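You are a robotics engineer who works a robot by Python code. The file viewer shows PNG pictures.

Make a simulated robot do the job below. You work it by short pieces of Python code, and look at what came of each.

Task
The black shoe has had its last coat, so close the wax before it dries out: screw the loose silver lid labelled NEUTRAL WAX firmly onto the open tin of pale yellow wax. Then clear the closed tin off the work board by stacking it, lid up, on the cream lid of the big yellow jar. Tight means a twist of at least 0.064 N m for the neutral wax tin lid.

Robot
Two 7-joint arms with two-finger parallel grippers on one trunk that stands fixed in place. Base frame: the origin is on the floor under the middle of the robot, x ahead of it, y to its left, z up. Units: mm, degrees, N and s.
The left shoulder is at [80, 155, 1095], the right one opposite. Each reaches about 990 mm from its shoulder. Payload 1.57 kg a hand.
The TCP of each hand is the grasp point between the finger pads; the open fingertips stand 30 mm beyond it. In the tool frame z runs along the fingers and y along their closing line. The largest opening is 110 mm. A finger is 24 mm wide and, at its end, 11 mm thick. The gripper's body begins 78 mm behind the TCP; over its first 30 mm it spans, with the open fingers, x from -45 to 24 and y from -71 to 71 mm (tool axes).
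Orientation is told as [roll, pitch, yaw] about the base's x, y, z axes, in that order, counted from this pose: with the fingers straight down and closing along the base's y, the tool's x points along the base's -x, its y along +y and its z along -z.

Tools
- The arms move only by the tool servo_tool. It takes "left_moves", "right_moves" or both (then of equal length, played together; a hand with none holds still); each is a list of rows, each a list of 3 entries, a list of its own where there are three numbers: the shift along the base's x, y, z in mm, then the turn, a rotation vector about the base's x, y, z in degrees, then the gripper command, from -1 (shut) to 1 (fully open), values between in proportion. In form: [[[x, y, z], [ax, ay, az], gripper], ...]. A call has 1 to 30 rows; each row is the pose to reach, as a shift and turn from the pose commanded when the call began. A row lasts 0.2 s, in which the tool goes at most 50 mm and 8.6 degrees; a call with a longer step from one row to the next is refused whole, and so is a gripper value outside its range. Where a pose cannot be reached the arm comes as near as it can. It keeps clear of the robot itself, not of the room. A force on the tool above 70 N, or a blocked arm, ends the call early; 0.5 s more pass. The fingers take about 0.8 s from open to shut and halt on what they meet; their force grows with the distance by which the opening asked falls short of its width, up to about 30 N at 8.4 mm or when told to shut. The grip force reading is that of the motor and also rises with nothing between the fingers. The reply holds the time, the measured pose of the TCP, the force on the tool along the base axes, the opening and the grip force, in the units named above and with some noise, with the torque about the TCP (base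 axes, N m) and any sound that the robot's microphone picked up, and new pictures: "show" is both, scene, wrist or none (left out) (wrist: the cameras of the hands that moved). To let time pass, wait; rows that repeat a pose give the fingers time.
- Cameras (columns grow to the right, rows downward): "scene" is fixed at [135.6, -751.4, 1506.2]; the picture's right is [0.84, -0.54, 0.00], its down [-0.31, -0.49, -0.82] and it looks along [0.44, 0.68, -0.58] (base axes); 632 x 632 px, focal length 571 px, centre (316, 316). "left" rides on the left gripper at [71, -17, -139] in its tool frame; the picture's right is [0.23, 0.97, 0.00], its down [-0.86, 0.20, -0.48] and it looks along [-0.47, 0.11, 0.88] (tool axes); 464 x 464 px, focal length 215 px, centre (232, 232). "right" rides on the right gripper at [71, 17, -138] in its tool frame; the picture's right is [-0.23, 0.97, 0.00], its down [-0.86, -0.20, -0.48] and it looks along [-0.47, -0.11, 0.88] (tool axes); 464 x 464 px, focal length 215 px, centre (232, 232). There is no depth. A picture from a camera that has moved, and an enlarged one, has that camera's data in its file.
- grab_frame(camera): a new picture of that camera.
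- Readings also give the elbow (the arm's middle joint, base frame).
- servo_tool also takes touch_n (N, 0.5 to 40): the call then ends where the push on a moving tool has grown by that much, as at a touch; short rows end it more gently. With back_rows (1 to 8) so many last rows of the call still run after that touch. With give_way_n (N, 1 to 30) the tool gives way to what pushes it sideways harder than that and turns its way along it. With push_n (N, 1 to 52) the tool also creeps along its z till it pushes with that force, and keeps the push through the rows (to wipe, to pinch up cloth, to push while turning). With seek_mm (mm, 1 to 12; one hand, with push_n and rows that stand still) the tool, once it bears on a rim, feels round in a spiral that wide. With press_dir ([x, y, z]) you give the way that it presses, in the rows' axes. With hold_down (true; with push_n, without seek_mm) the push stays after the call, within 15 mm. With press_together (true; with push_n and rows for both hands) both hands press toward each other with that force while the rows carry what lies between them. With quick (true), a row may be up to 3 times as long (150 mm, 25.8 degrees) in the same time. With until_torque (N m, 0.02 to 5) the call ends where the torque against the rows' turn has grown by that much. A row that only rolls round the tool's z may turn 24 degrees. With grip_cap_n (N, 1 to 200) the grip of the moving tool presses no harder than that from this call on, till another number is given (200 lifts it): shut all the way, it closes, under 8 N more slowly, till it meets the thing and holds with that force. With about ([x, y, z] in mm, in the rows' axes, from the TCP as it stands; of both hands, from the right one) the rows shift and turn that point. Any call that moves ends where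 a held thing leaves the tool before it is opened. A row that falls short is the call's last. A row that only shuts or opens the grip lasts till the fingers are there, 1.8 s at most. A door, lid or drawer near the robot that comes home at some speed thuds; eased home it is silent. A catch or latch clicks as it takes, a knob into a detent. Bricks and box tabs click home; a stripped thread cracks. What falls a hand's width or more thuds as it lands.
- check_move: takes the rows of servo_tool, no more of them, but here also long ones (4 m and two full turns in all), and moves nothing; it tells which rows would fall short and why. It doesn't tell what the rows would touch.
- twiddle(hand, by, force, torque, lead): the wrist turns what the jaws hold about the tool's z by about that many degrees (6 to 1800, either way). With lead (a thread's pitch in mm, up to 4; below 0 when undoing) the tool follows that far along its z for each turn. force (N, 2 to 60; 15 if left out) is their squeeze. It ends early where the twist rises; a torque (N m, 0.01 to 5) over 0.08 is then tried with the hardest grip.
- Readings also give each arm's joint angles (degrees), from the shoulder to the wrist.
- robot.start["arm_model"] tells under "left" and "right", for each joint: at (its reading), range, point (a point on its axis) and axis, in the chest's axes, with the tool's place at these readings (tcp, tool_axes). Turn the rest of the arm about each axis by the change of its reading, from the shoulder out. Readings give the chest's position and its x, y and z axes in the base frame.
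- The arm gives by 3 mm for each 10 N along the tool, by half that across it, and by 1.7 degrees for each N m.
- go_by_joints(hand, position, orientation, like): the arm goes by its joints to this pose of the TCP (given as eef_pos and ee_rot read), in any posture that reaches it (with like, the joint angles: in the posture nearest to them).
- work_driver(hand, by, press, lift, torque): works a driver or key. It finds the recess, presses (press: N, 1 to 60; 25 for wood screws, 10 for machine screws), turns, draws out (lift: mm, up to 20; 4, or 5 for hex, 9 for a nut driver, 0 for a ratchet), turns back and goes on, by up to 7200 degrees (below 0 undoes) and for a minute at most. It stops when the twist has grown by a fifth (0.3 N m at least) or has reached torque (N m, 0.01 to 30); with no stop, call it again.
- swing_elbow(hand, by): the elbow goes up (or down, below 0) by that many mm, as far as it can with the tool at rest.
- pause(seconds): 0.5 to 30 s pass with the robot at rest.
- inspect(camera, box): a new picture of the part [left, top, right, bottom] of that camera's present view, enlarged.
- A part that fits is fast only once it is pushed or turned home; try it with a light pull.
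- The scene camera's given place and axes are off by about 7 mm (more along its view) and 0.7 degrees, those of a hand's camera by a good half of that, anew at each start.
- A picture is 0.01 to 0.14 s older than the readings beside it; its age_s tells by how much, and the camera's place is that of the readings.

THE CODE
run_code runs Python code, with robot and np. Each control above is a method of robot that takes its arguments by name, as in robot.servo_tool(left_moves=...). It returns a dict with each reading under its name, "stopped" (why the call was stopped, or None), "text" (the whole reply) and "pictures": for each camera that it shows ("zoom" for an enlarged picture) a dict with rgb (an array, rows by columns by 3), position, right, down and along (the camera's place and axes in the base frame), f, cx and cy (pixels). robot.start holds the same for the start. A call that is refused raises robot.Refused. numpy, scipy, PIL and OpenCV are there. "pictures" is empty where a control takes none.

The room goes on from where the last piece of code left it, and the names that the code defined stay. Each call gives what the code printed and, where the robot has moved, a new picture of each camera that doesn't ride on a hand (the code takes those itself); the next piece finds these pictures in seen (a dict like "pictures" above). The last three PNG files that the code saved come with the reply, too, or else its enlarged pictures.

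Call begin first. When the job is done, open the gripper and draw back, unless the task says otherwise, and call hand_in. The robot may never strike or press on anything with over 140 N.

Request:
begin()

```text
The code runs in /workdir/runs/start0.
t: 0.0
left_eef_pos: [585.2, 7.2, 1099.5]
left_ee_rot: [0.1, 0.0, -0.1]
left_force: [0.3, 0.1, -1.1]
left_ft_torque: [0.02, -0.01, 0.03]
left_gripper_width: 110.1
left_grip_force: 0.0
left_joint angles: [-21.2, 25.4, -1.3, 90.1, -8.7, 67.7, 23.5]
left_elbow: [269.5, 138.0, 1439.6]
right_eef_pos: [443.2, -453.3, 1075.9]
right_ee_rot: [0.1, 0.1, -0.1]
right_force: [0.4, -0.5, -0.2]
right_ft_torque: [0.02, 0.0, 0.03]
right_gripper_width: 110.2
right_grip_force: 0.1
right_joint angles: [42.6, 10.7, 7.9, 103.7, -10.2, 60.7, -30.3]
right_elbow: [164.9, -284.8, 1459.6]
chest position: [83.9, -1.0, 1095.1]
chest axes: [[1.0, 0.0, -0.0029], [0.0, 1.0, 0.001], [0.0029, -0.001, 1.0]]
at 0 s; pictures: scene
```

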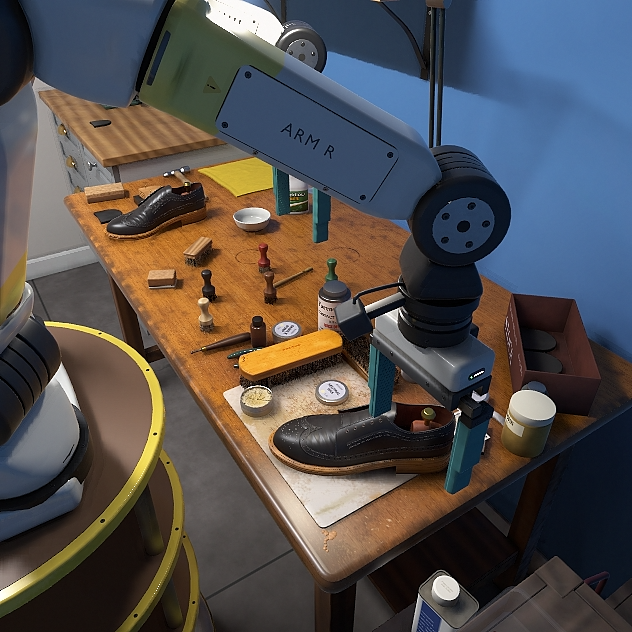

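```python
from PIL import Image
import json
print(robot.start.keys())
print(robot.start['arm_model'])
def save(p,name,scale=1):
    im=Image.fromarray(np.asarray(p['rgb']).astype(np.uint8))
    if scale!=1: im=im.resize((int(im.width*scale),int(im.height*scale)),Image.LANCZOS)
    im.save(name)
z=robot.inspect(camera='scene',box=[210,290,410,490])
print(z['text']); 
save(z['pictures']['zoom'],'a.png')
print({k:v for k,v in z['pictures']['zoom'].items() if k!='rgb'})
l=robot.grab_frame(camera='left'); r=robot.grab_frame(camera='right')
print(l['pictures'].keys())
save(l['pictures']['left'],'l.png',2);save(r['pictures']['right'],'r.png',2)
```

```text
dict_keys(['stopped', 'text', 't', 'left_eef_pos', 'left_ee_rot', 'left_force', 'left_ft_torque', 'left_gripper_width', 'left_grip_force', 'left_joint angles', 'left_elbow', 'right_eef_pos', 'right_ee_rot', 'right_force', 'right_ft_torque', 'right_gripper_width', 'right_grip_force', 'right_joint angles', 'right_elbow', 'chest position', 'chest axes', 'pictures', 'arm_model'])
{'left': {'at': [-21.17, 25.45, -1.35, 90.12, -8.73, 67.71, 23.48], 'range': [[-129.0, 129.0], [-84.0, 118.0], [-147.0, 147.0], [2.0, 147.0], [-164.0, 164.0], [-115.0, 115.0], [-172.0, 172.0]], 'point': [[-2.7, 132.0, -147.9], [-3.2, 156.0, 0.2], [43.7, 155.1, 108.1], [185.7, 138.5, 345.6], [295.8, 97.1, 339.2], [497.0, 9.8, 250.6], [497.3, 9.8, 180.6]], 'axis': [[-0.0029, 0.1603, 0.9871], [0.3615, 0.9205, -0.1484], [-0.398, 0.0084, -0.9173], [0.3416, 0.9294, -0.1397], [-0.8506, 0.3689, 0.3747], [0.3984, 0.9172, 0.0011], [-0.005, 0.0009, 1.0]], 'slides': [False, False, False, False, False, False, False], 'tcp': [498.2, 9.6, 7.6], 'tool_axes': [[-1.0, 0.0, -0.005], [0.0, 1.0, -0.0009], [0.005, -0.0009, -1.0]]}, 'right': {'at': [42.62, 10.7, 7.88, 103.69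, -10.21, 60.73, -30.28], 'range': [[-129.0, 129.0], [-84.0, 118.0], [-147.0, 147.0], [2.0, 147.0], [-164.0, 164.0], [-115.0, 115.0], [-172.0, 172.0]], 'point': [[-2.7, -130.2, -147.6], [-3.2, -153.9, 0.5], [12.6, -186.9, 112.4], [80.6, -283.8, 363.0], [177.0, -348.1, 342.2], [355.6, -452.4, 227.4], [355.9, -452.4, 157.4]], 'axis': [[0.0029, 0.1584, -0.9874], [0.6768, 0.7266, 0.1185], [0.1339, -0.2798, 0.9507], [0.5712, 0.8057, 0.1567], [0.7551, -0.4409, -0.4852], [0.5051, 0.8631, 0.0017], [0.0046, -0.0007, -1.0]], 'slides': [False, False, False, False, False, False, False], 'tcp': [356.7, -452.6, -15.6], 'tool_axes': [[-1.0, 0.001, -0.0046], [0.001, 1.0, -0.0007], [0.0046, -0.0007, -1.0]]}}
3.16 times; it has an f, cx and cy of its own
{'position': array([ 135.6, -751.4, 1506.2]), 'right': array([ 0.8395, -0.5434,  0.    ]), 'down': array([-0.3144, -0.4857, -0.8157]), 'along': array([ 0.4432,  0.6847, -0.5785]), 'f': 1805.4, 'cx': 335.0, 'cy': 82.2, 'age_s': 0.11}
dict_keys(['left'])
at 0 s; pictures: a.png, l.png, r.png
```

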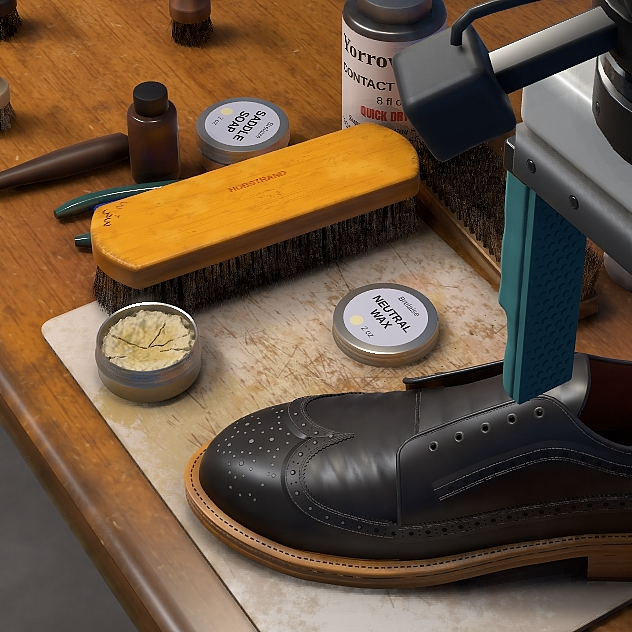

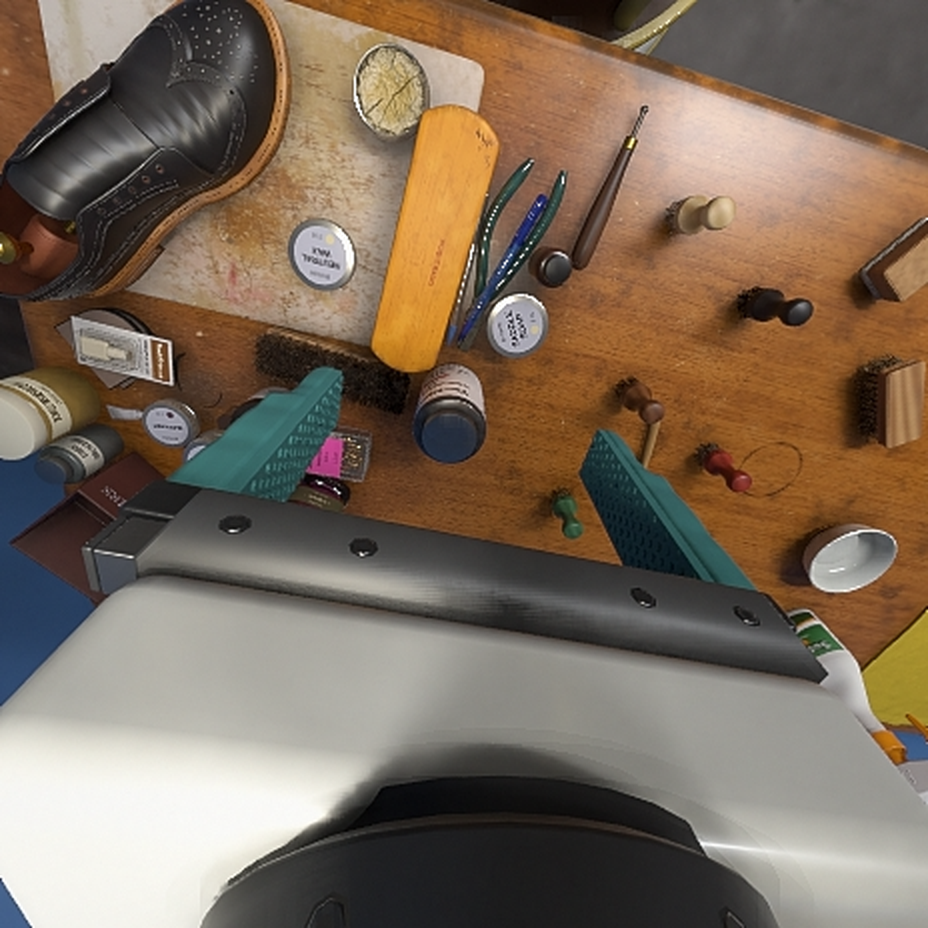

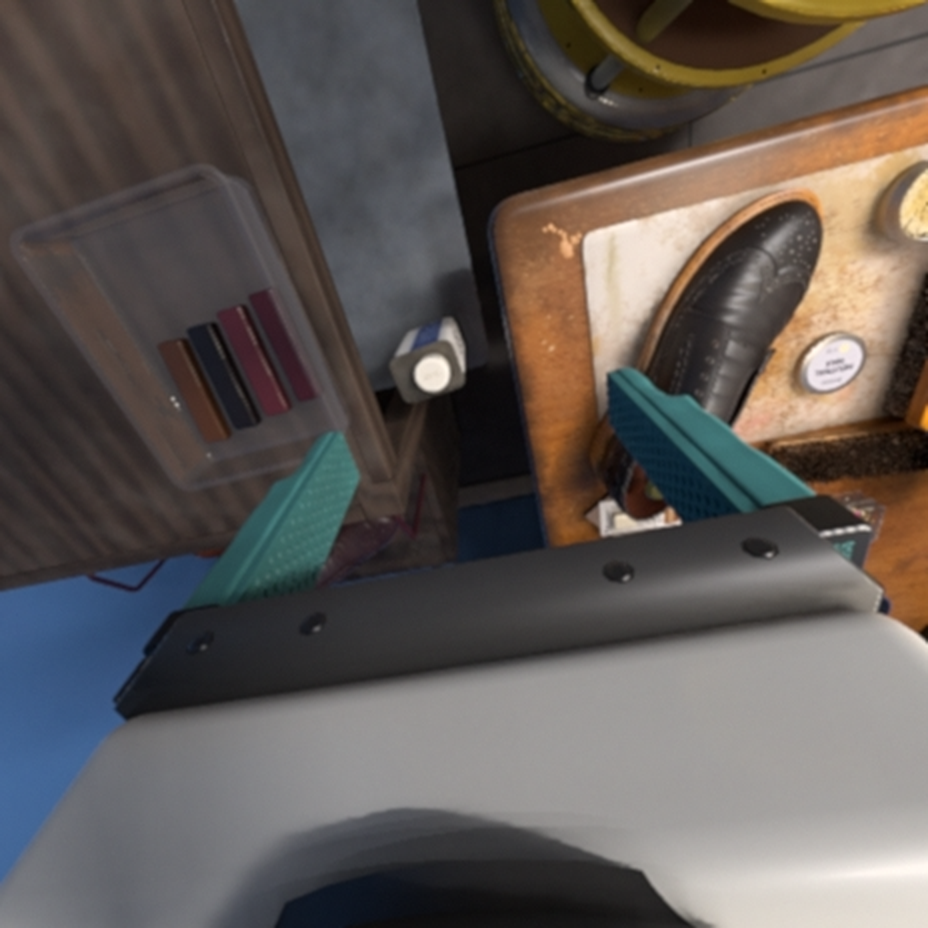

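```python
S=robot.grab_frame(camera='scene')['pictures']['scene']
L=l['pictures']['left']; R=r['pictures']['right']; Z=z['pictures']['zoom']
def ray(p,u,v):
    d=np.array(p['along'])+np.array(p['right'])*(u-p['cx'])/p['f']+np.array(p['down'])*(v-p['cy'])/p['f']
    return np.array(p['position'],float),d/np.linalg.norm(d)
def tri(*obs):
    A=np.zeros((3,3));b=np.zeros(3);rs=[]
    for p,u,v in obs:
        o,d=ray(p,u,v);M=np.eye(3)-np.outer(d,d);A+=M;b+=M@o;rs.append((o,M))
    x=np.linalg.solve(A,b)
    return x.round(1),[round(float(np.linalg.norm(M@(x-o))),1) for o,M in rs]
def onz(p,u,v,zz):
    o,d=ray(p,u,v);return (o+d*(zz-o[2])/d[2]).round(1)
def proj(p,X):
    w=np.array(X,float)-p['position'];zc=w@p['along']
    return np.array([p['cx']+p['f']*(w@p['right'])/zc,p['cy']+p['f']*(w@p['down'])/zc]).round(1)
print('lid',tri((Z,386,315),(L,322/2,255/2),(R,833/2,363/2)))
print('tin',tri((Z,148,340),(L,390/2,89/2)))
print('saddle',tri((Z,243,124),(L,518/2,325/2)))
print('board corner',tri((Z,43,326),(L,483/2,65/2)))
print('board corner2',tri((S,322,527),(R,585/2,234/2)))
print('jar',tri((S,532,405),(L,5/2,420/2)))
print('bottle',tri((S,334,288),(L,450/2,432/2)))
print('brush',tri((Z,258,182),(L,440/2,262/2)))
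for k in L: 
    if k!='rgb': print(k,L[k],R[k])
save(robot.inspect(camera='scene',box=[430,300,630,500])['pictures']['zoom'],'a.png')
save(robot.inspect(camera='left',box=[100,0,260,160])['pictures']['zoom'],'b.png')
save(robot.inspect(camera='left',box=[0,130,160,290])['pictures']['zoom'],'c.png')
```

```text
lid (array([ 562.2, -128.7,  811.4]), [9.0, 1.8, 7.3])
tin (array([439.1, -86. , 820.3]), [4.5, 4.5])
saddle (array([582.5,  56.2, 819.7]), [5.2, 5.2])
board corner (array([404.4, -22.2, 798.9]), [4.3, 4.3])
board corner2 (array([ 401.7, -343. ,  796.8]), [7.3, 7.3])
jar (array([ 766.1, -389.7,  871.2]), [7.1, 7.1])
bottle (array([664.7,  11.6, 911.3]), [5.6, 5.6])
brush (array([545.1, -25.4, 843.2]), [5.5, 5.5])
position [ 513.    -9.5 1237.6] [ 371.  -438.2 1214.7]
right [-0.2276  0.9737  0.0016] [0.2275 0.9738 0.    ]
down [0.8556 0.1992 0.4778] [ 0.8565 -0.2001  0.4758]
along [ 0.465   0.1102 -0.8784] [ 0.4633 -0.1082 -0.8796]
f 215.1 215.1
cx 232.0 232.0
cy 232.0 232.0
age_s 0.092 0.087
at 0 s; pictures: a.png, b.png, c.png
```

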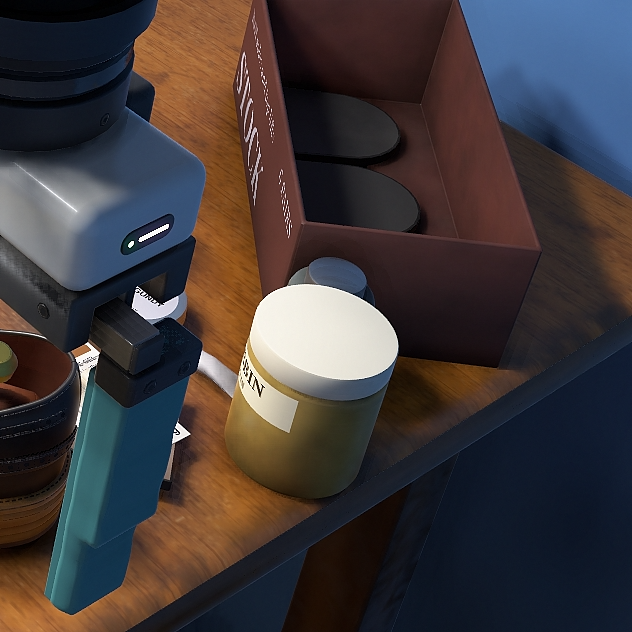

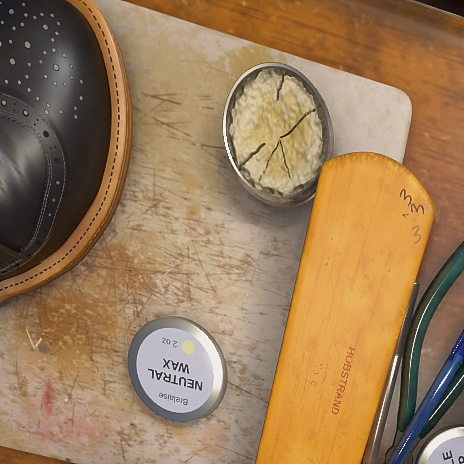

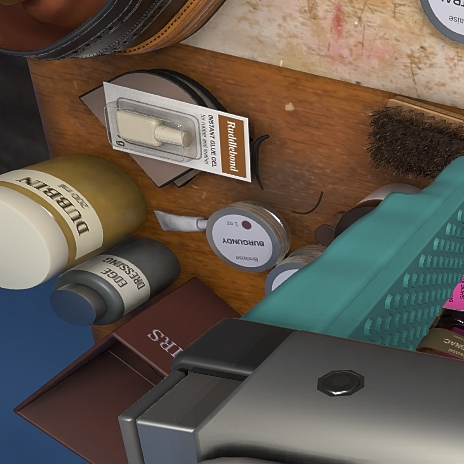

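```python
from scipy.spatial.transform import Rotation as Rot
R0=np.diag([-1.,1,-1])
st={'last':robot.start}
grip={'left':1.0,'right':1.0}
def Rm(rpy): return Rot.from_euler('xyz',rpy,degrees=True).as_matrix()@R0
def upd(r):
    st['last']={**st['last'],**r}; return r
def pose(h):
    r=st['last']; return np.array(r[h+'_eef_pos'],float),Rm(r[h+'_ee_rot'])
def rows_to(h,pos=None,rpy=None,g=None,step=35,astep=7,hold=1):
    p,Rc=pose(h)
    d=np.zeros(3) if pos is None else np.array(pos,float)-p
    rv=np.zeros(3) if rpy is None else Rot.from_matrix(Rm(rpy)@Rc.T).as_rotvec(degrees=True)
    n=int(max(1,np.ceil(np.linalg.norm(d)/step),np.ceil(np.linalg.norm(rv)/astep)))
    g=grip[h] if g is None else g
    rows=[[(d*(i+1)/n).tolist(),(rv*(i+1)/n).tolist(),g] for i in range(n)]
    return rows+[rows[-1]]*hold
def brief(r,h):
    print('t',r.get('t'),'stop',r['stopped'],'|',h,r[h+'_eef_pos'],r[h+'_ee_rot'],'F',r[h+'_force'],'T',r[h+'_ft_torque'],'w',r[h+'_gripper_width'],'gf',r[h+'_grip_force'])
def move(h,pos=None,rpy=None,g=None,step=35,astep=7,hold=1,**kw):
    rows=rows_to(h,pos,rpy,g,step,astep,hold)
    if g is not None: grip[h]=g
    r=upd(robot.servo_tool(**{h+'_moves':rows},**kw)); brief(r,h); return r
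def shot(c): return robot.grab_frame(camera=c)['pictures'][c]
def zoom(c,box): return robot.inspect(camera=c,box=[int(b) for b in box])['pictures']['zoom']
def zoomat(c,p,X,half):
    u,v=proj(p,X); n=p['rgb'].shape[0]
    u=min(max(u,half),n-half); v=min(max(v,half),n-half)
    return zoom(c,[u-half,v-half,u+half,v+half])
r=move('left',[510,-75,1000],[0,0,0])
print(r['text'])
L1=shot('left'); save(L1,'a.png',2)
T1=zoomat('left',L1,[439,-86,820],50); save(T1,'b.png',2)
D1=zoomat('left',L1,[562,-128,811],50); save(D1,'c.png',2)
```

```text
t 2.4 stop None | left [509.7, -72.9, 1000.4] [0.1, 0.1, -0.1] F [0.6, 0.5, -0.6] T [0.0, 0.01, -0.01] w 110.1 gf 0.1
t: 2.4
left_eef_pos: [509.7, -72.9, 1000.4]
left_ee_rot: [0.1, 0.1, -0.1]
left_force: [0.6, 0.5, -0.6]
left_ft_torque: [0.0, 0.01, -0.01]
left_gripper_width: 110.1
left_grip_force: 0.1
left_joint angles: [-30.3, 28.0, -0.1, 106.6, -10.3, 50.5, 37.2]
left_elbow: [266.0, 98.4, 1438.1]
right_eef_pos: [442.9, -453.5, 1075.8]
right_ee_rot: [0.1, 0.1, -0.1]
right_force: [0.1, 0.7, -0.4]
right_ft_torque: [0.0, 0.01, 0.02]
right_gripper_width: 110.2
right_grip_force: 0.1
right_joint angles: [42.6, 10.7, 7.9, 103.7, -10.2, 60.8, -30.3]
right_elbow: [164.9, -284.8, 1459.6]
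left joints allow a turn about the tool's z of: [250.0, -180.0]
chest position: [83.8, -1.2, 1095.2]
chest axes: [[1.0, 0.0, -0.0028], [0.0, 1.0, 0.0012], [0.0028, -0.0012, 1.0]]
at 2 s; pictures: scene, a.png, b.png, c.png
```

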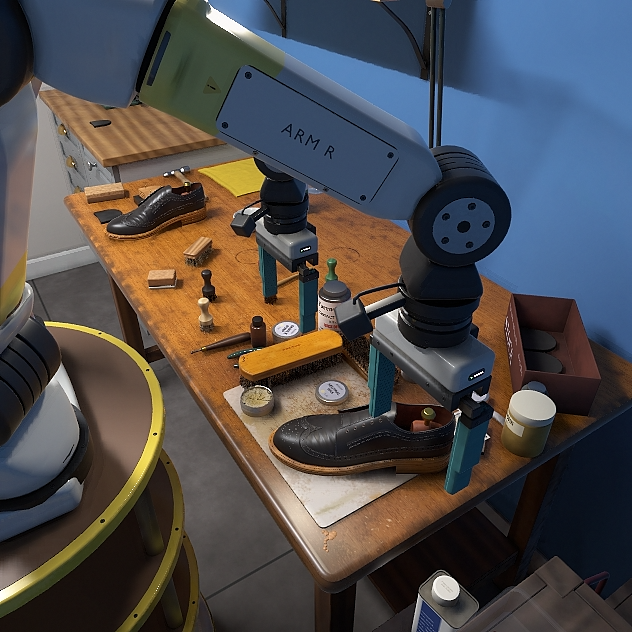

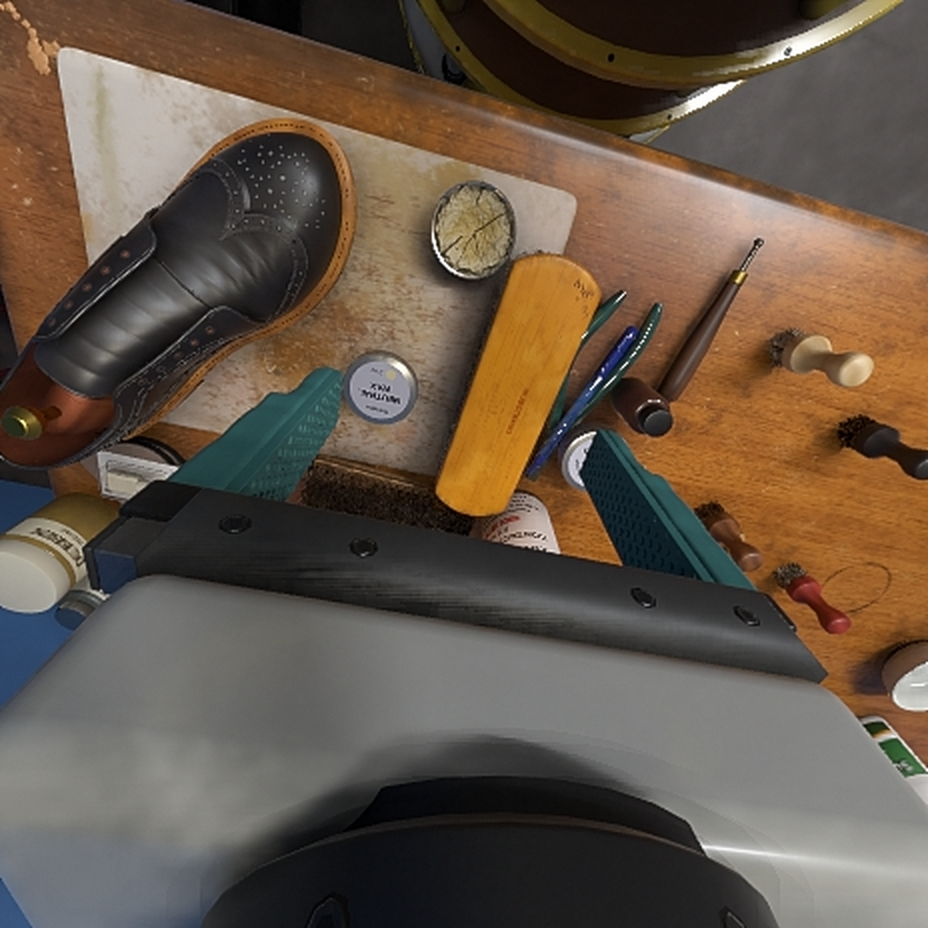

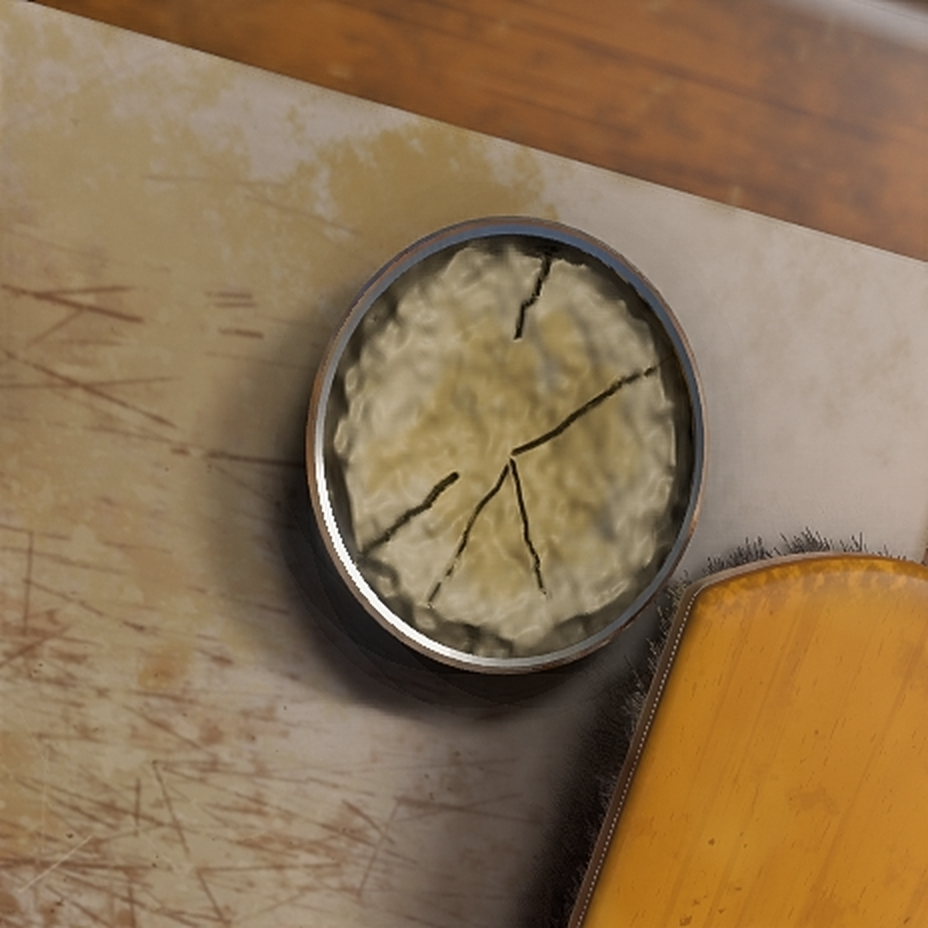

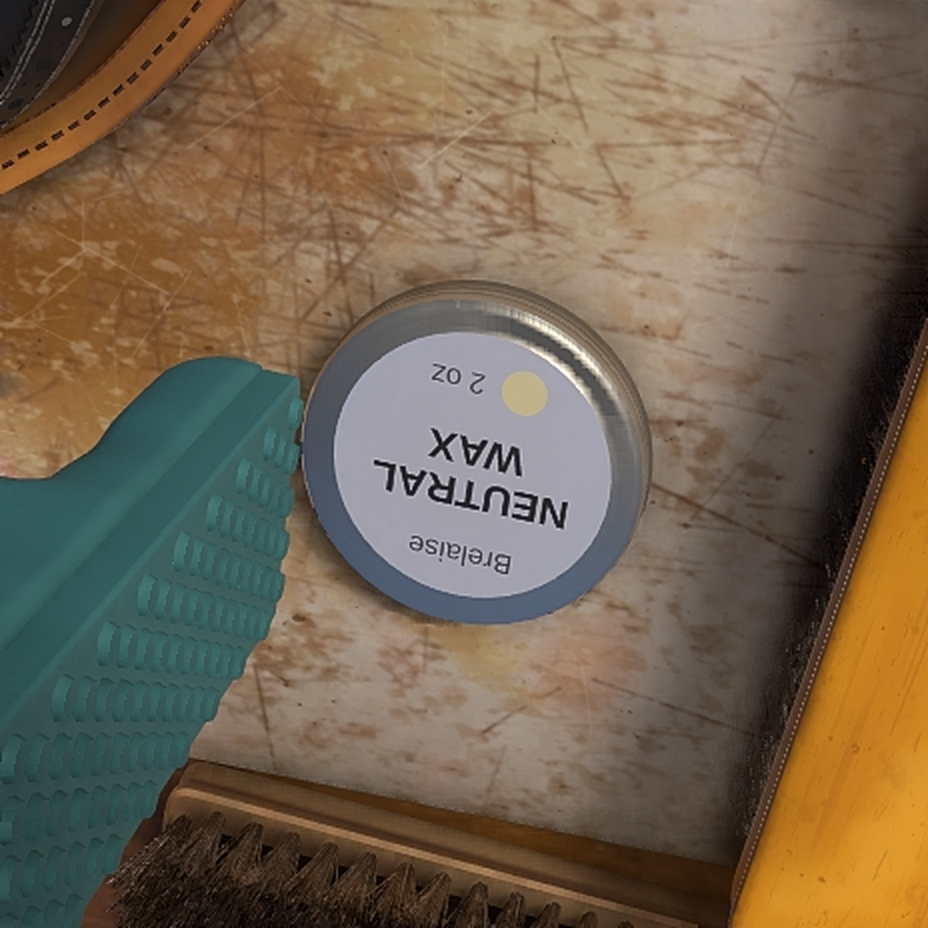

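```python
import cv2
def ortho(p,zz,x0,x1,y0,y1,s=3,grid=20):
    # image: up = +x, left = +y
    xs=np.arange(x1,x0,-1/s); ys=np.arange(y1,y0,-1/s)
    X,Y=np.meshgrid(xs,ys,indexing='ij')
    W=np.stack([X,Y,np.full_like(X,zz)],-1)-p['position']
    zc=W@p['along']
    u=(p['cx']+p['f']*(W@p['right'])/zc-0.5).astype(np.float32); v=(p['cy']+p['f']*(W@p['down'])/zc-0.5).astype(np.float32)
    im=cv2.remap(np.ascontiguousarray(p['rgb']).astype(np.uint8),u,v,cv2.INTER_CUBIC)
    if grid:
        for gx in range(int(np.ceil(x0/grid))*grid,int(x1),grid):
            yy=int((x1-gx)*s); cv2.line(im,(0,yy),(8,yy),(0,255,255),1); cv2.putText(im,str(gx),(10,yy+4),0,0.35,(0,255,255),1)
            for gy in range(int(np.ceil(y0/grid))*grid,int(y1),grid):
                cv2.circle(im,(int((y1-gy)*s),yy),1,(0,255,255),-1)
        for gy in range(int(np.ceil(y0/grid))*grid,int(y1),grid):
            xx=int((y1-gy)*s); cv2.putText(im,str(gy),(xx-14,12),0,0.35,(0,255,255),1)
    return im
views=[]
def look(h,pts,half=60):
    r=upd(robot.pause(seconds=0.5))
    p=shot(h); out={'full':p,'pose':pose(h),'h':h}
    for k,X in pts.items(): out[k]=zoomat(h,p,X,half)
    views.append(out); return out
PT={'tin':[439,-86,820],'lid':[562,-128,811]}
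look('left',PT)
move('left',[560,-110,960],[0,0,0]); v=look('left',PT)
move('left',[490,-60,960],[0,0,-70]); v2=look('left',PT)
Image.fromarray(ortho(v['full'],800,370,680,-260,50)).save('a.png')
save(v2['full'],'b.png',2)
save(v['tin'],'c.png',2)
```

```text
t 3.9 stop None | left [558.0, -109.6, 958.2] [0.1, 0.2, 0.0] F [-0.8, -0.1, 0.4] T [0.0, 0.01, 0.01] w 110.1 gf 0.0
t 7.0 stop None | left [490.3, -61.2, 961.6] [-0.3, -0.3, -70.1] F [-0.6, -0.7, -0.1] T [-0.03, 0.01, 0.0] w 110.1 gf 0.0
at 8 s; pictures: scene, a.png, b.png, c.png
```

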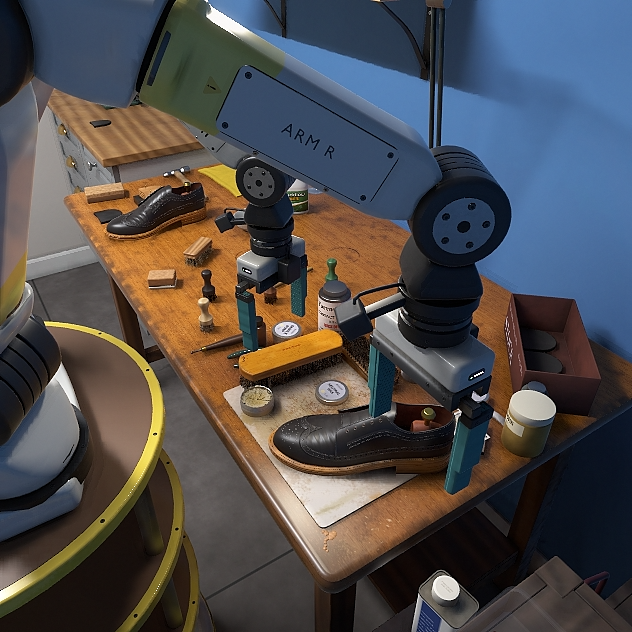

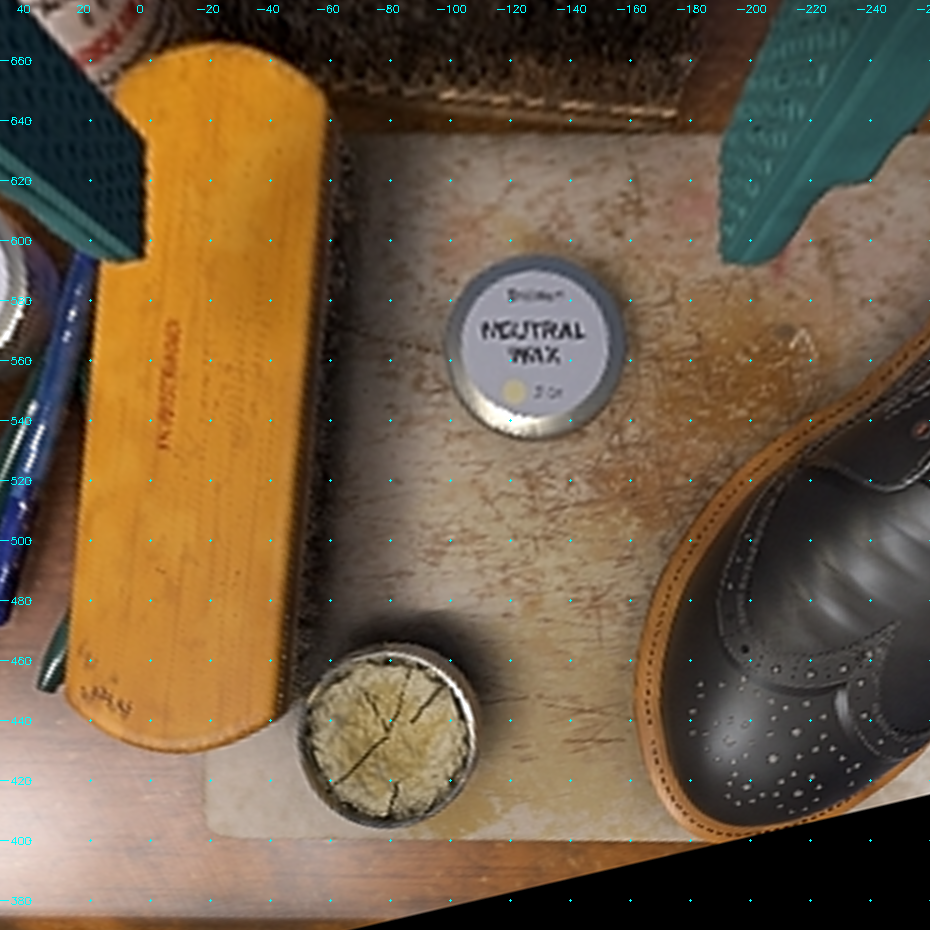

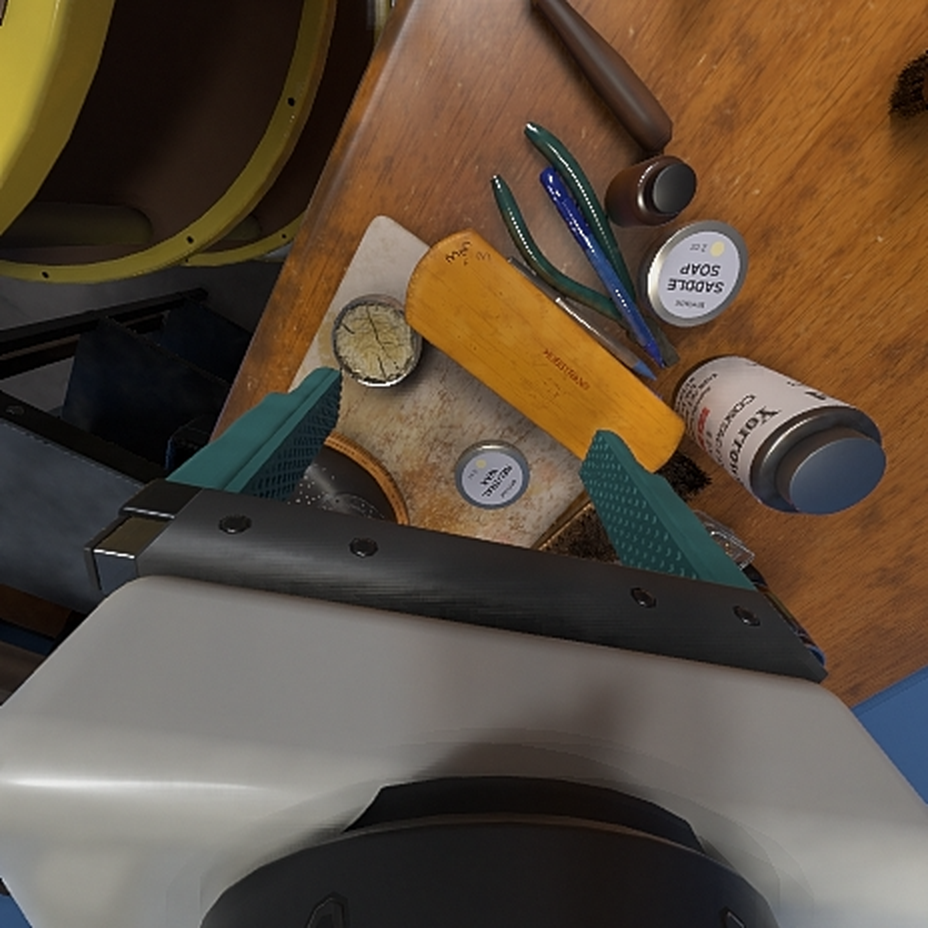

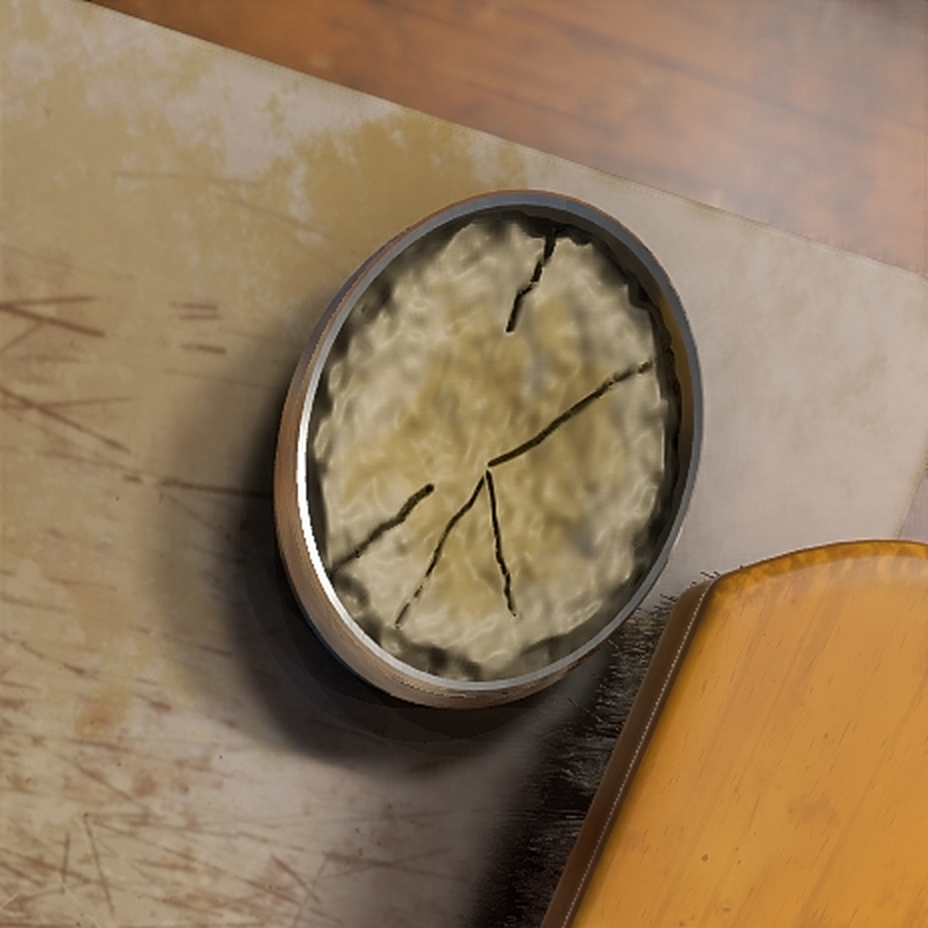

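```python
move('left',[500,-110,960],[0,0,-140]); v3=look('left',PT)
move('left',[500,-110,960],[0,0,-60],astep=8);
move('left',[500,-90,960],[0,0,70],astep=8); v4=look('left',PT)
print(st['last']['left_joint angles'])
save(v3['full'],'a.png',2);save(v4['full'],'b.png',2);save(v4['tin'],'c.png',2)
```

```text
t 10.4 stop None | left [501.0, -109.6, 959.0] [-0.1, -0.1, -140.0] F [0.0, 0.4, -0.2] T [0.01, 0.0, -0.01] w 110.1 gf 0.1
t 13.4 stop None | left [498.7, -109.9, 961.1] [0.1, 0.2, -60.0] F [-0.1, 0.6, -0.2] T [0.04, 0.05, 0.01] w 110.1 gf 0.0
t 17.2 stop None | left [499.9, -89.7, 959.9] [0.3, -0.5, 70.0] F [0.0, -1.4, 0.1] T [0.0, 0.02, 0.0] w 110.1 gf 0.1
[-47.0, 33.5, -19.6, 108.3, 3.3, 44.7, 97.4]
at 18 s; pictures: scene, a.png, b.png, c.png
```

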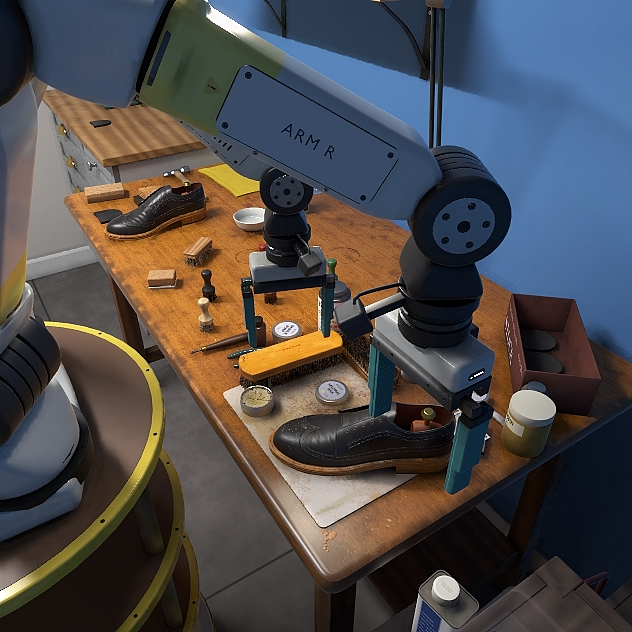

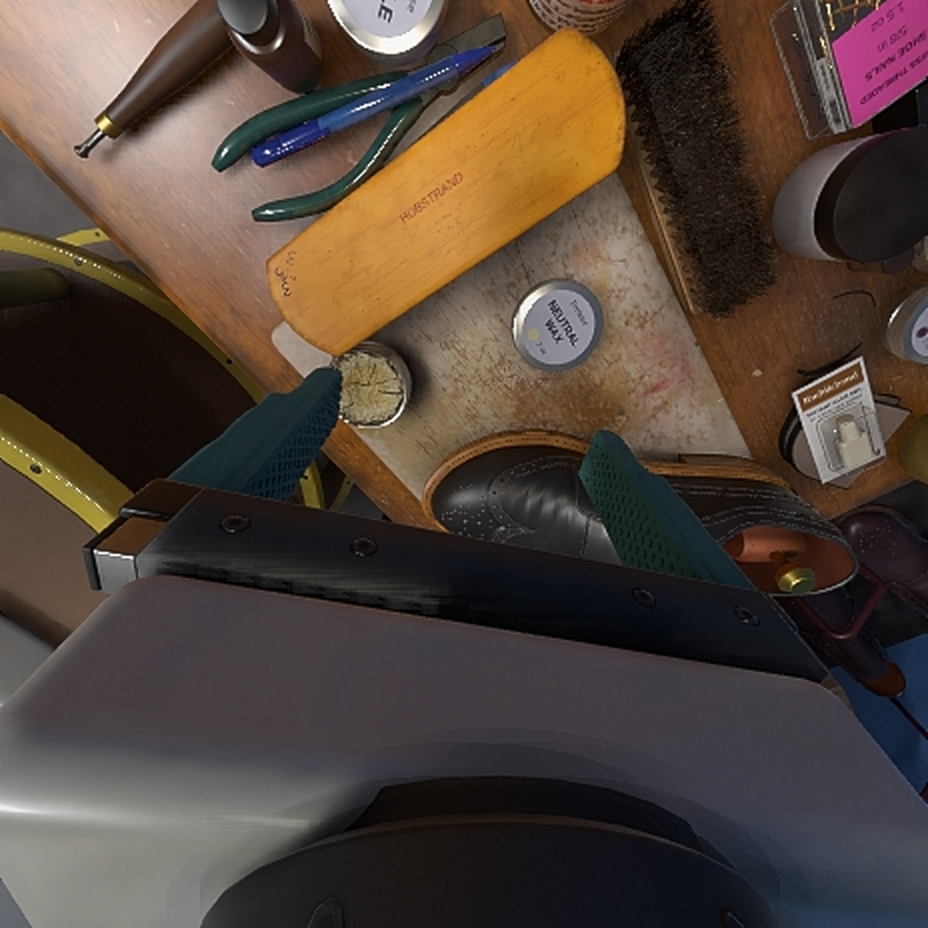

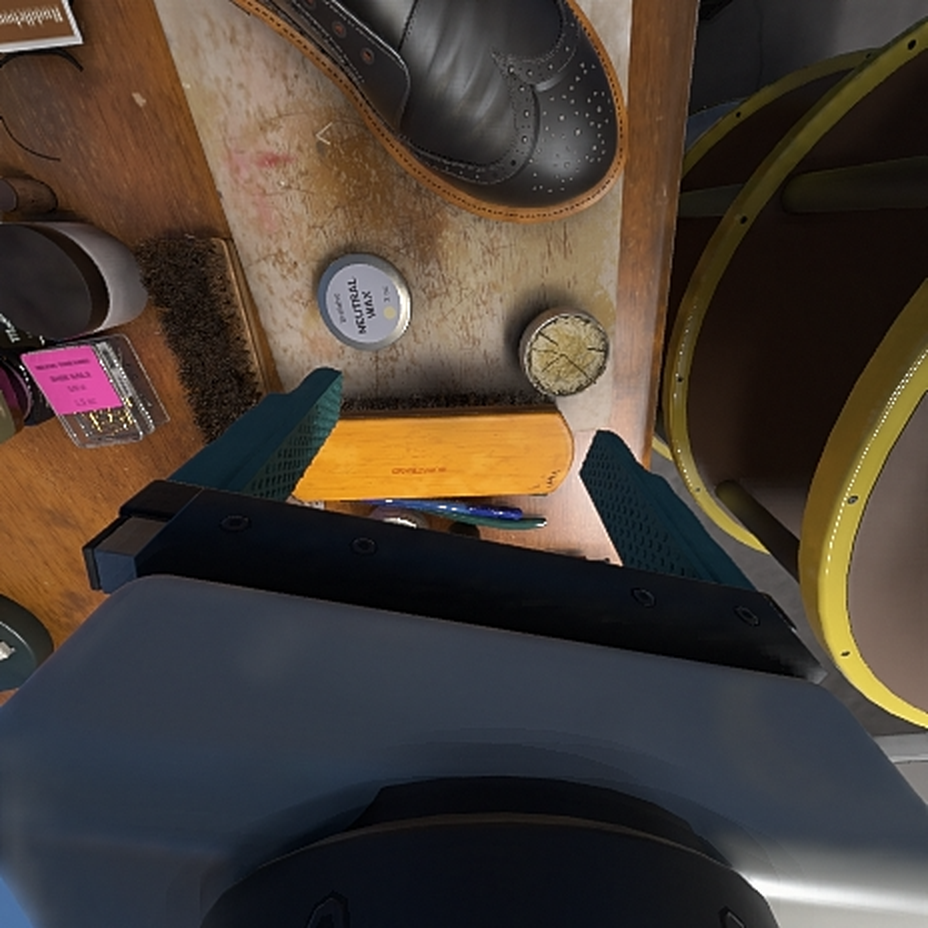

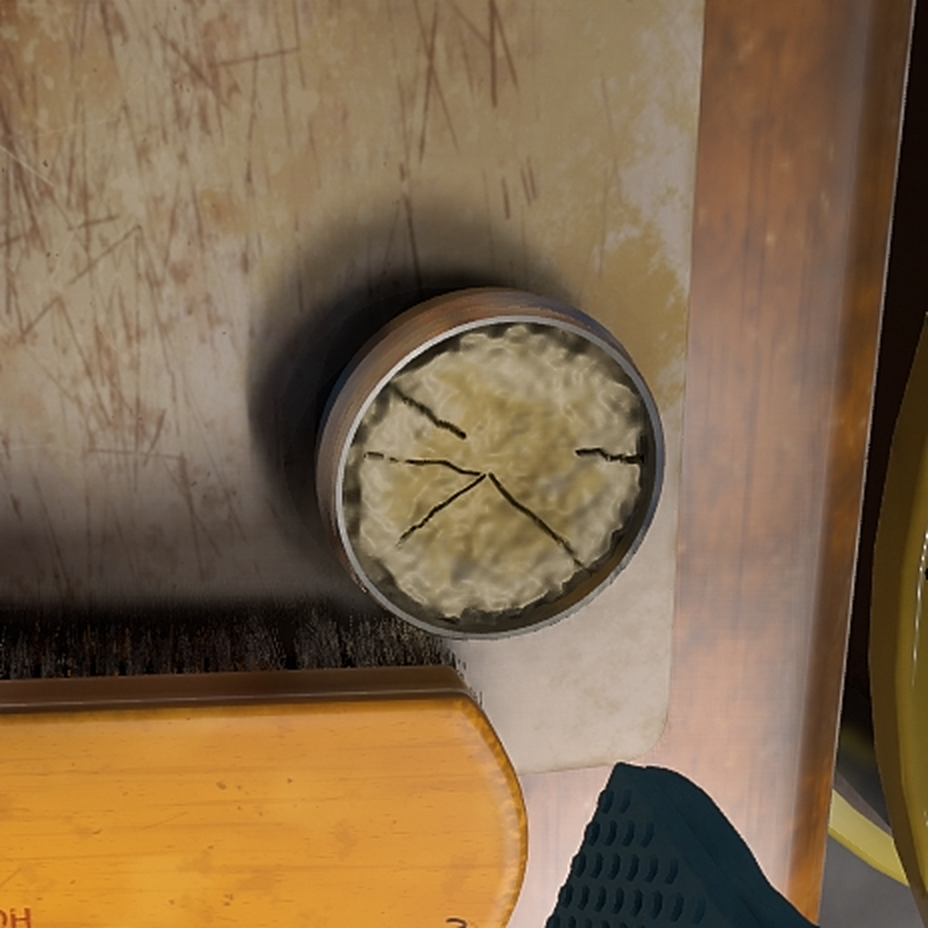

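```python
from scipy.optimize import least_squares
sift=cv2.SIFT_create(nfeatures=3000,contrastThreshold=0.015)
def feats(p,ctr,zz=800,hw=70,s=4):
    x0,x1,y0,y1=ctr[0]-hw,ctr[0]+hw,ctr[1]-hw,ctr[1]+hw
    im=ortho(p,zz,x0,x1,y0,y1,s,grid=0); g=cv2.cvtColor(im,cv2.COLOR_RGB2GRAY)
    m=cv2.erode((g>0).astype(np.uint8),np.ones((15,15),np.uint8))
    g=cv2.createCLAHE(2.0,(4,4)).apply(g)
    kp,de=sift.detectAndCompute(g,m)
    W=np.array([[x1-k.pt[1]/s,y1-k.pt[0]/s,zz] for k in kp])
    return W,de
def matches(vs,keys,ctrs,zz=800,maxd=25):
    M=[]
    for key in keys:
        F=[feats(v[key],ctrs[key],zz) for v in vs]
        for i in range(len(vs)):
            for j in range(i+1,len(vs)):
                mm=cv2.BFMatcher().knnMatch(F[i][1],F[j][1],k=2)
                for a,b in mm:
                    if a.distance<0.7*b.distance:
                        A=F[i][0][a.queryIdx];B=F[j][0][a.trainIdx]
                        if np.linalg.norm(A-B)<maxd:
                            da=A-vs[i][key]['position'];db=B-vs[j][key]['position']
                            M.append((i,j,da/np.linalg.norm(da),db/np.linalg.norm(db)))
    return M
M=matches(views,['tin','lid'],PT); print(len(M))
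I=np.array([m[0] for m in M]);J=np.array([m[1] for m in M]);DA=np.array([m[2] for m in M]);DB=np.array([m[3] for m in M])
def camcorr(v,par):
    Rt=v['pose'][1]
    dR=Rt@Rot.from_rotvec(par[3:6],degrees=True).as_matrix()@Rt.T
    return v['full']['position']+Rt@par[:3],dR
def geo(par):
    C=[camcorr(v,par) for v in views]
    O=np.array([c[0] for c in C]);RR=np.array([c[1] for c in C])
    a=np.einsum('nij,nj->ni',RR[I],DA);b=np.einsum('nij,nj->ni',RR[J],DB)
    w=O[J]-O[I];n=np.cross(a,b);nn=np.linalg.norm(n,axis=1)
    dist=(w*n).sum(1)/nn
    t=(np.cross(w,b)*n).sum(1)/nn**2
    return dist,O[I]+a*t[:,None],a,b,O
def res(par):
    return np.r_[geo(par)[0],par[:3]/4*0.5,par[3:6]/0.4*0.5]
print(np.median(np.abs(geo(np.zeros(6))[0])))
s=least_squares(res,np.zeros(6),loss='soft_l1',f_scale=0.3); print(s.x)
d,X,*_=geo(s.x); print(np.median(np.abs(d)))
ok=np.abs(d)<0.6
for i in range(5):
    for j in range(i+1,5):
        k=(I==i)&(J==j); 
        if k.sum()>3: print(i,j,k.sum(),np.median(d[k]).round(2),np.percentile(X[k,2],[15,30,50,70,85,95]).round(1))
```

```text
19487
1.2330312495778821
[-4.32751236  2.68803128 37.59516728  0.90154804  1.4488814  -0.60942771]
0.4433076514968387
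0 1 2088 -0.35 [750.8 751.7 752.4 753.2 756.2 773.2]
0 2 1949 -0.56 [758.9 760.2 762.  763.  763.9 784.7]
0 3 1901 -1.01 [755.5 756.1 756.4 756.7 757.1 768.9]
0 4 1974 -0.62 [749.5 750.1 750.5 750.9 751.6 768.2]
1 2 1768 0.32 [754.9 756.1 758.2 759.5 760.2 769.8]
1 3 1972 0.0 [755.5 756.2 756.9 757.6 758.5 770.6]
1 4 2063 0.01 [747.1 748.2 748.9 749.8 757.6 761.7]
2 3 2047 0.51 [754.2 756.4 757.7 758.5 759.  777.7]
2 4 1695 -0.11 [753.4 755.  756.6 757.  757.3 766.9]
3 4 2030 0.31 [753.8 754.3 754.9 755.3 755.9 767.8]
at 18 s; pictures: none, as the robot has not moved
```

```python
for v in views:
    p,Rt=v['pose']; f=v['full']
    print((Rt.T@(f['position']-p)).round(2),(Rt.T@f['along']).round(4),(Rt.T@f['right']).round(4), (v['tin']['position']-f['position']),(v['lid']['position']-f['position']))
def geo2(par,nv):
    O=[];RR=[]
    for i,v in enumerate(views):
        o,dR=camcorr(v,np.r_[par[0],par[1],0,par[2:5]])
        e=par[5+6*i:11+6*i]
        O.append(o+e[:3]);RR.append(Rot.from_rotvec(e[3:],degrees=True).as_matrix()@dR)
    O=np.array(O);RR=np.array(RR)
    a=np.einsum('nij,nj->ni',RR[I],DA);b=np.einsum('nij,nj->ni',RR[J],DB)
    return O,a,b
d0,X0,*_=geo(np.zeros(6))
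def res2(par,sel):
    O,a,b=geo2(par[:-1],len(views)); zz=par[-1]
    A=O[I]+a*((zz-O[I][:,2])/a[:,2])[:,None];B=O[J]+b*((zz-O[J][:,2])/b[:,2])[:,None]
    e=par[5:-1].reshape(-1,6)
    if sel is None: return (A-B)[:,:2]
    return np.r_[((A-B)[sel,:2]).ravel()*0.3,par[:2]/4,par[2:5]/0.4,(e[:,:3]/0.3).ravel(),(e[:,3:]/0.08).ravel()]
# board points: modal displacement per pair
par=np.r_[np.zeros(5+30),798.]
E=res2(par,None); sel=np.zeros(len(I),bool)
for i in range(5):
    for j in range(i+1,5):
        k=(I==i)&(J==j); m=np.median(E[k],0); sel|=k&(np.linalg.norm(E-m,axis=1)<1.2)
        print(i,j,m.round(2))
sel&=np.random.rand(len(I))<0.15
s=least_squares(res2,par,args=(sel,),loss='soft_l1'); print(s.x[:5].round(2),s.x[-1]); print(s.x[5:-1].reshape(-1,6).round(2))
print(np.median(np.linalg.norm(res2(s.x,None)[sel],axis=1)))
```

```text
[  72.42  -15.48 -139.1 ] [-0.4651  0.1104  0.8784] [ 0.2286  0.9735 -0.0014] [0. 0. 0.] [0. 0. 0.]
[  71.04  -17.06 -139.91] [-0.4667  0.108   0.8778] [0.2272 0.9739 0.0011] [0. 0. 0.] [0. 0. 0.]
[  71.69  -16.91 -138.61] [-0.4681  0.1063  0.8772] [0.2246 0.9744 0.0018] [0. 0. 0.] [0. 0. 0.]
[  70.02  -18.17 -139.49] [-0.465   0.1084  0.8786] [0.2305 0.973  0.0019] [0. 0. 0.] [0. 0. 0.]
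[  72.42  -17.49 -138.33] [-0.4644  0.1102  0.8788] [ 0.2278  0.9737 -0.0016] [0. 0. 0.] [0. 0. 0.]
0 1 [-0.07  1.07]
0 2 [1.02 6.79]
0 3 [4.93 6.29]
0 4 [3.73 0.93]
1 2 [1.11 5.7 ]
1 3 [5.06 5.08]
1 4 [ 3.86 -0.26]
2 3 [ 3.93 -0.64]
2 4 [ 2.71 -5.9 ]
3 4 [-1.24 -5.3 ]
[ 1.38 -3.2  -0.23  0.33 -0.31] 797.550474400921
[[ 0.02 -0.26 -0.07 -0.26  0.01  0.  ]
 [-0.04 -0.09 -0.08 -0.03  0.03  0.  ]
 [ 0.02  0.2   0.01  0.08 -0.01  0.04]
 [ 0.05 -0.08  0.04 -0.04 -0.03 -0.02]
 [-0.04  0.24  0.1   0.18  0.01 -0.01]]
0.09493145175524068
at 18 s; pictures: none, as the robot has not moved
```

```python
def orth(a,r_):
    a=np.array(a,float);a/=np.linalg.norm(a);r_=np.array(r_,float);r_-=a*(a@r_);r_/=np.linalg.norm(r_)
    return np.stack([r_,np.cross(a,r_),a],1)
CT={'left':orth([-0.4659,0.1087,0.8782],[0.2277,0.9737,0]),'right':orth([-0.4659,-0.1087,0.8782],[-0.2277,0.9737,0])}
CP={'left':np.array([71.3,-17,-139.]),'right':np.array([71.3,17,-138.5])}
CAL={'left':np.r_[s.x[0],s.x[1],0,s.x[2:5]],'right':np.zeros(6)}
def toolpose(p,h):
    Rt=np.stack([p['right'],p['down'],p['along']],1)@CT[h].T
    return p['position']-Rt@CP[h],Rt
def corr(p,h='left'):
    _,Rt=toolpose(p,h);par=CAL[h]
    dR=Rt@Rot.from_rotvec(par[3:6],degrees=True).as_matrix()@Rt.T
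    q=dict(p);q['position']=p['position']+Rt@par[:3]
    for k in('right','down','along'):q[k]=dR@p[k]
    return q
for i in range(3):
    r=upd(robot.pause(seconds=0.5)); p=shot('left'); print(r['left_eef_pos'],r['left_ee_rot'],toolpose(p,'left')[0].round(2),r['left_ft_torque'])
def tile(ims,n=3):
    while len(ims)%n: ims.append(np.zeros_like(ims[0]))
    return np.vstack([np.hstack(ims[i:i+n]) for i in range(0,len(ims),n)])
Image.fromarray(tile([ortho(corr(v['tin']),820,400,480,-122,-42,6,10) for v in views])).save('a.png')
Image.fromarray(tile([ortho(corr(v['lid']),810,523,603,-165,-85,6,10) for v in views])).save('b.png')
Image.fromarray(ortho(corr(views[4]['full']),843,370,680,-260,50)).save('c.png')
```

```text
[500.1, -89.3, 959.8] [0.4, -0.6, 69.8] [499.9  -90.67 959.02] [0.04, -0.02, 0.02]
[500.1, -89.3, 959.8] [0.4, -0.6, 69.8] [499.9  -90.67 959.02] [0.03, 0.02, 0.0]
[500.1, -89.3, 959.8] [0.4, -0.6, 69.8] [499.9  -90.67 959.02] [0.03, -0.03, -0.02]
at 19 s; pictures: scene, a.png, b.png, c.png
```

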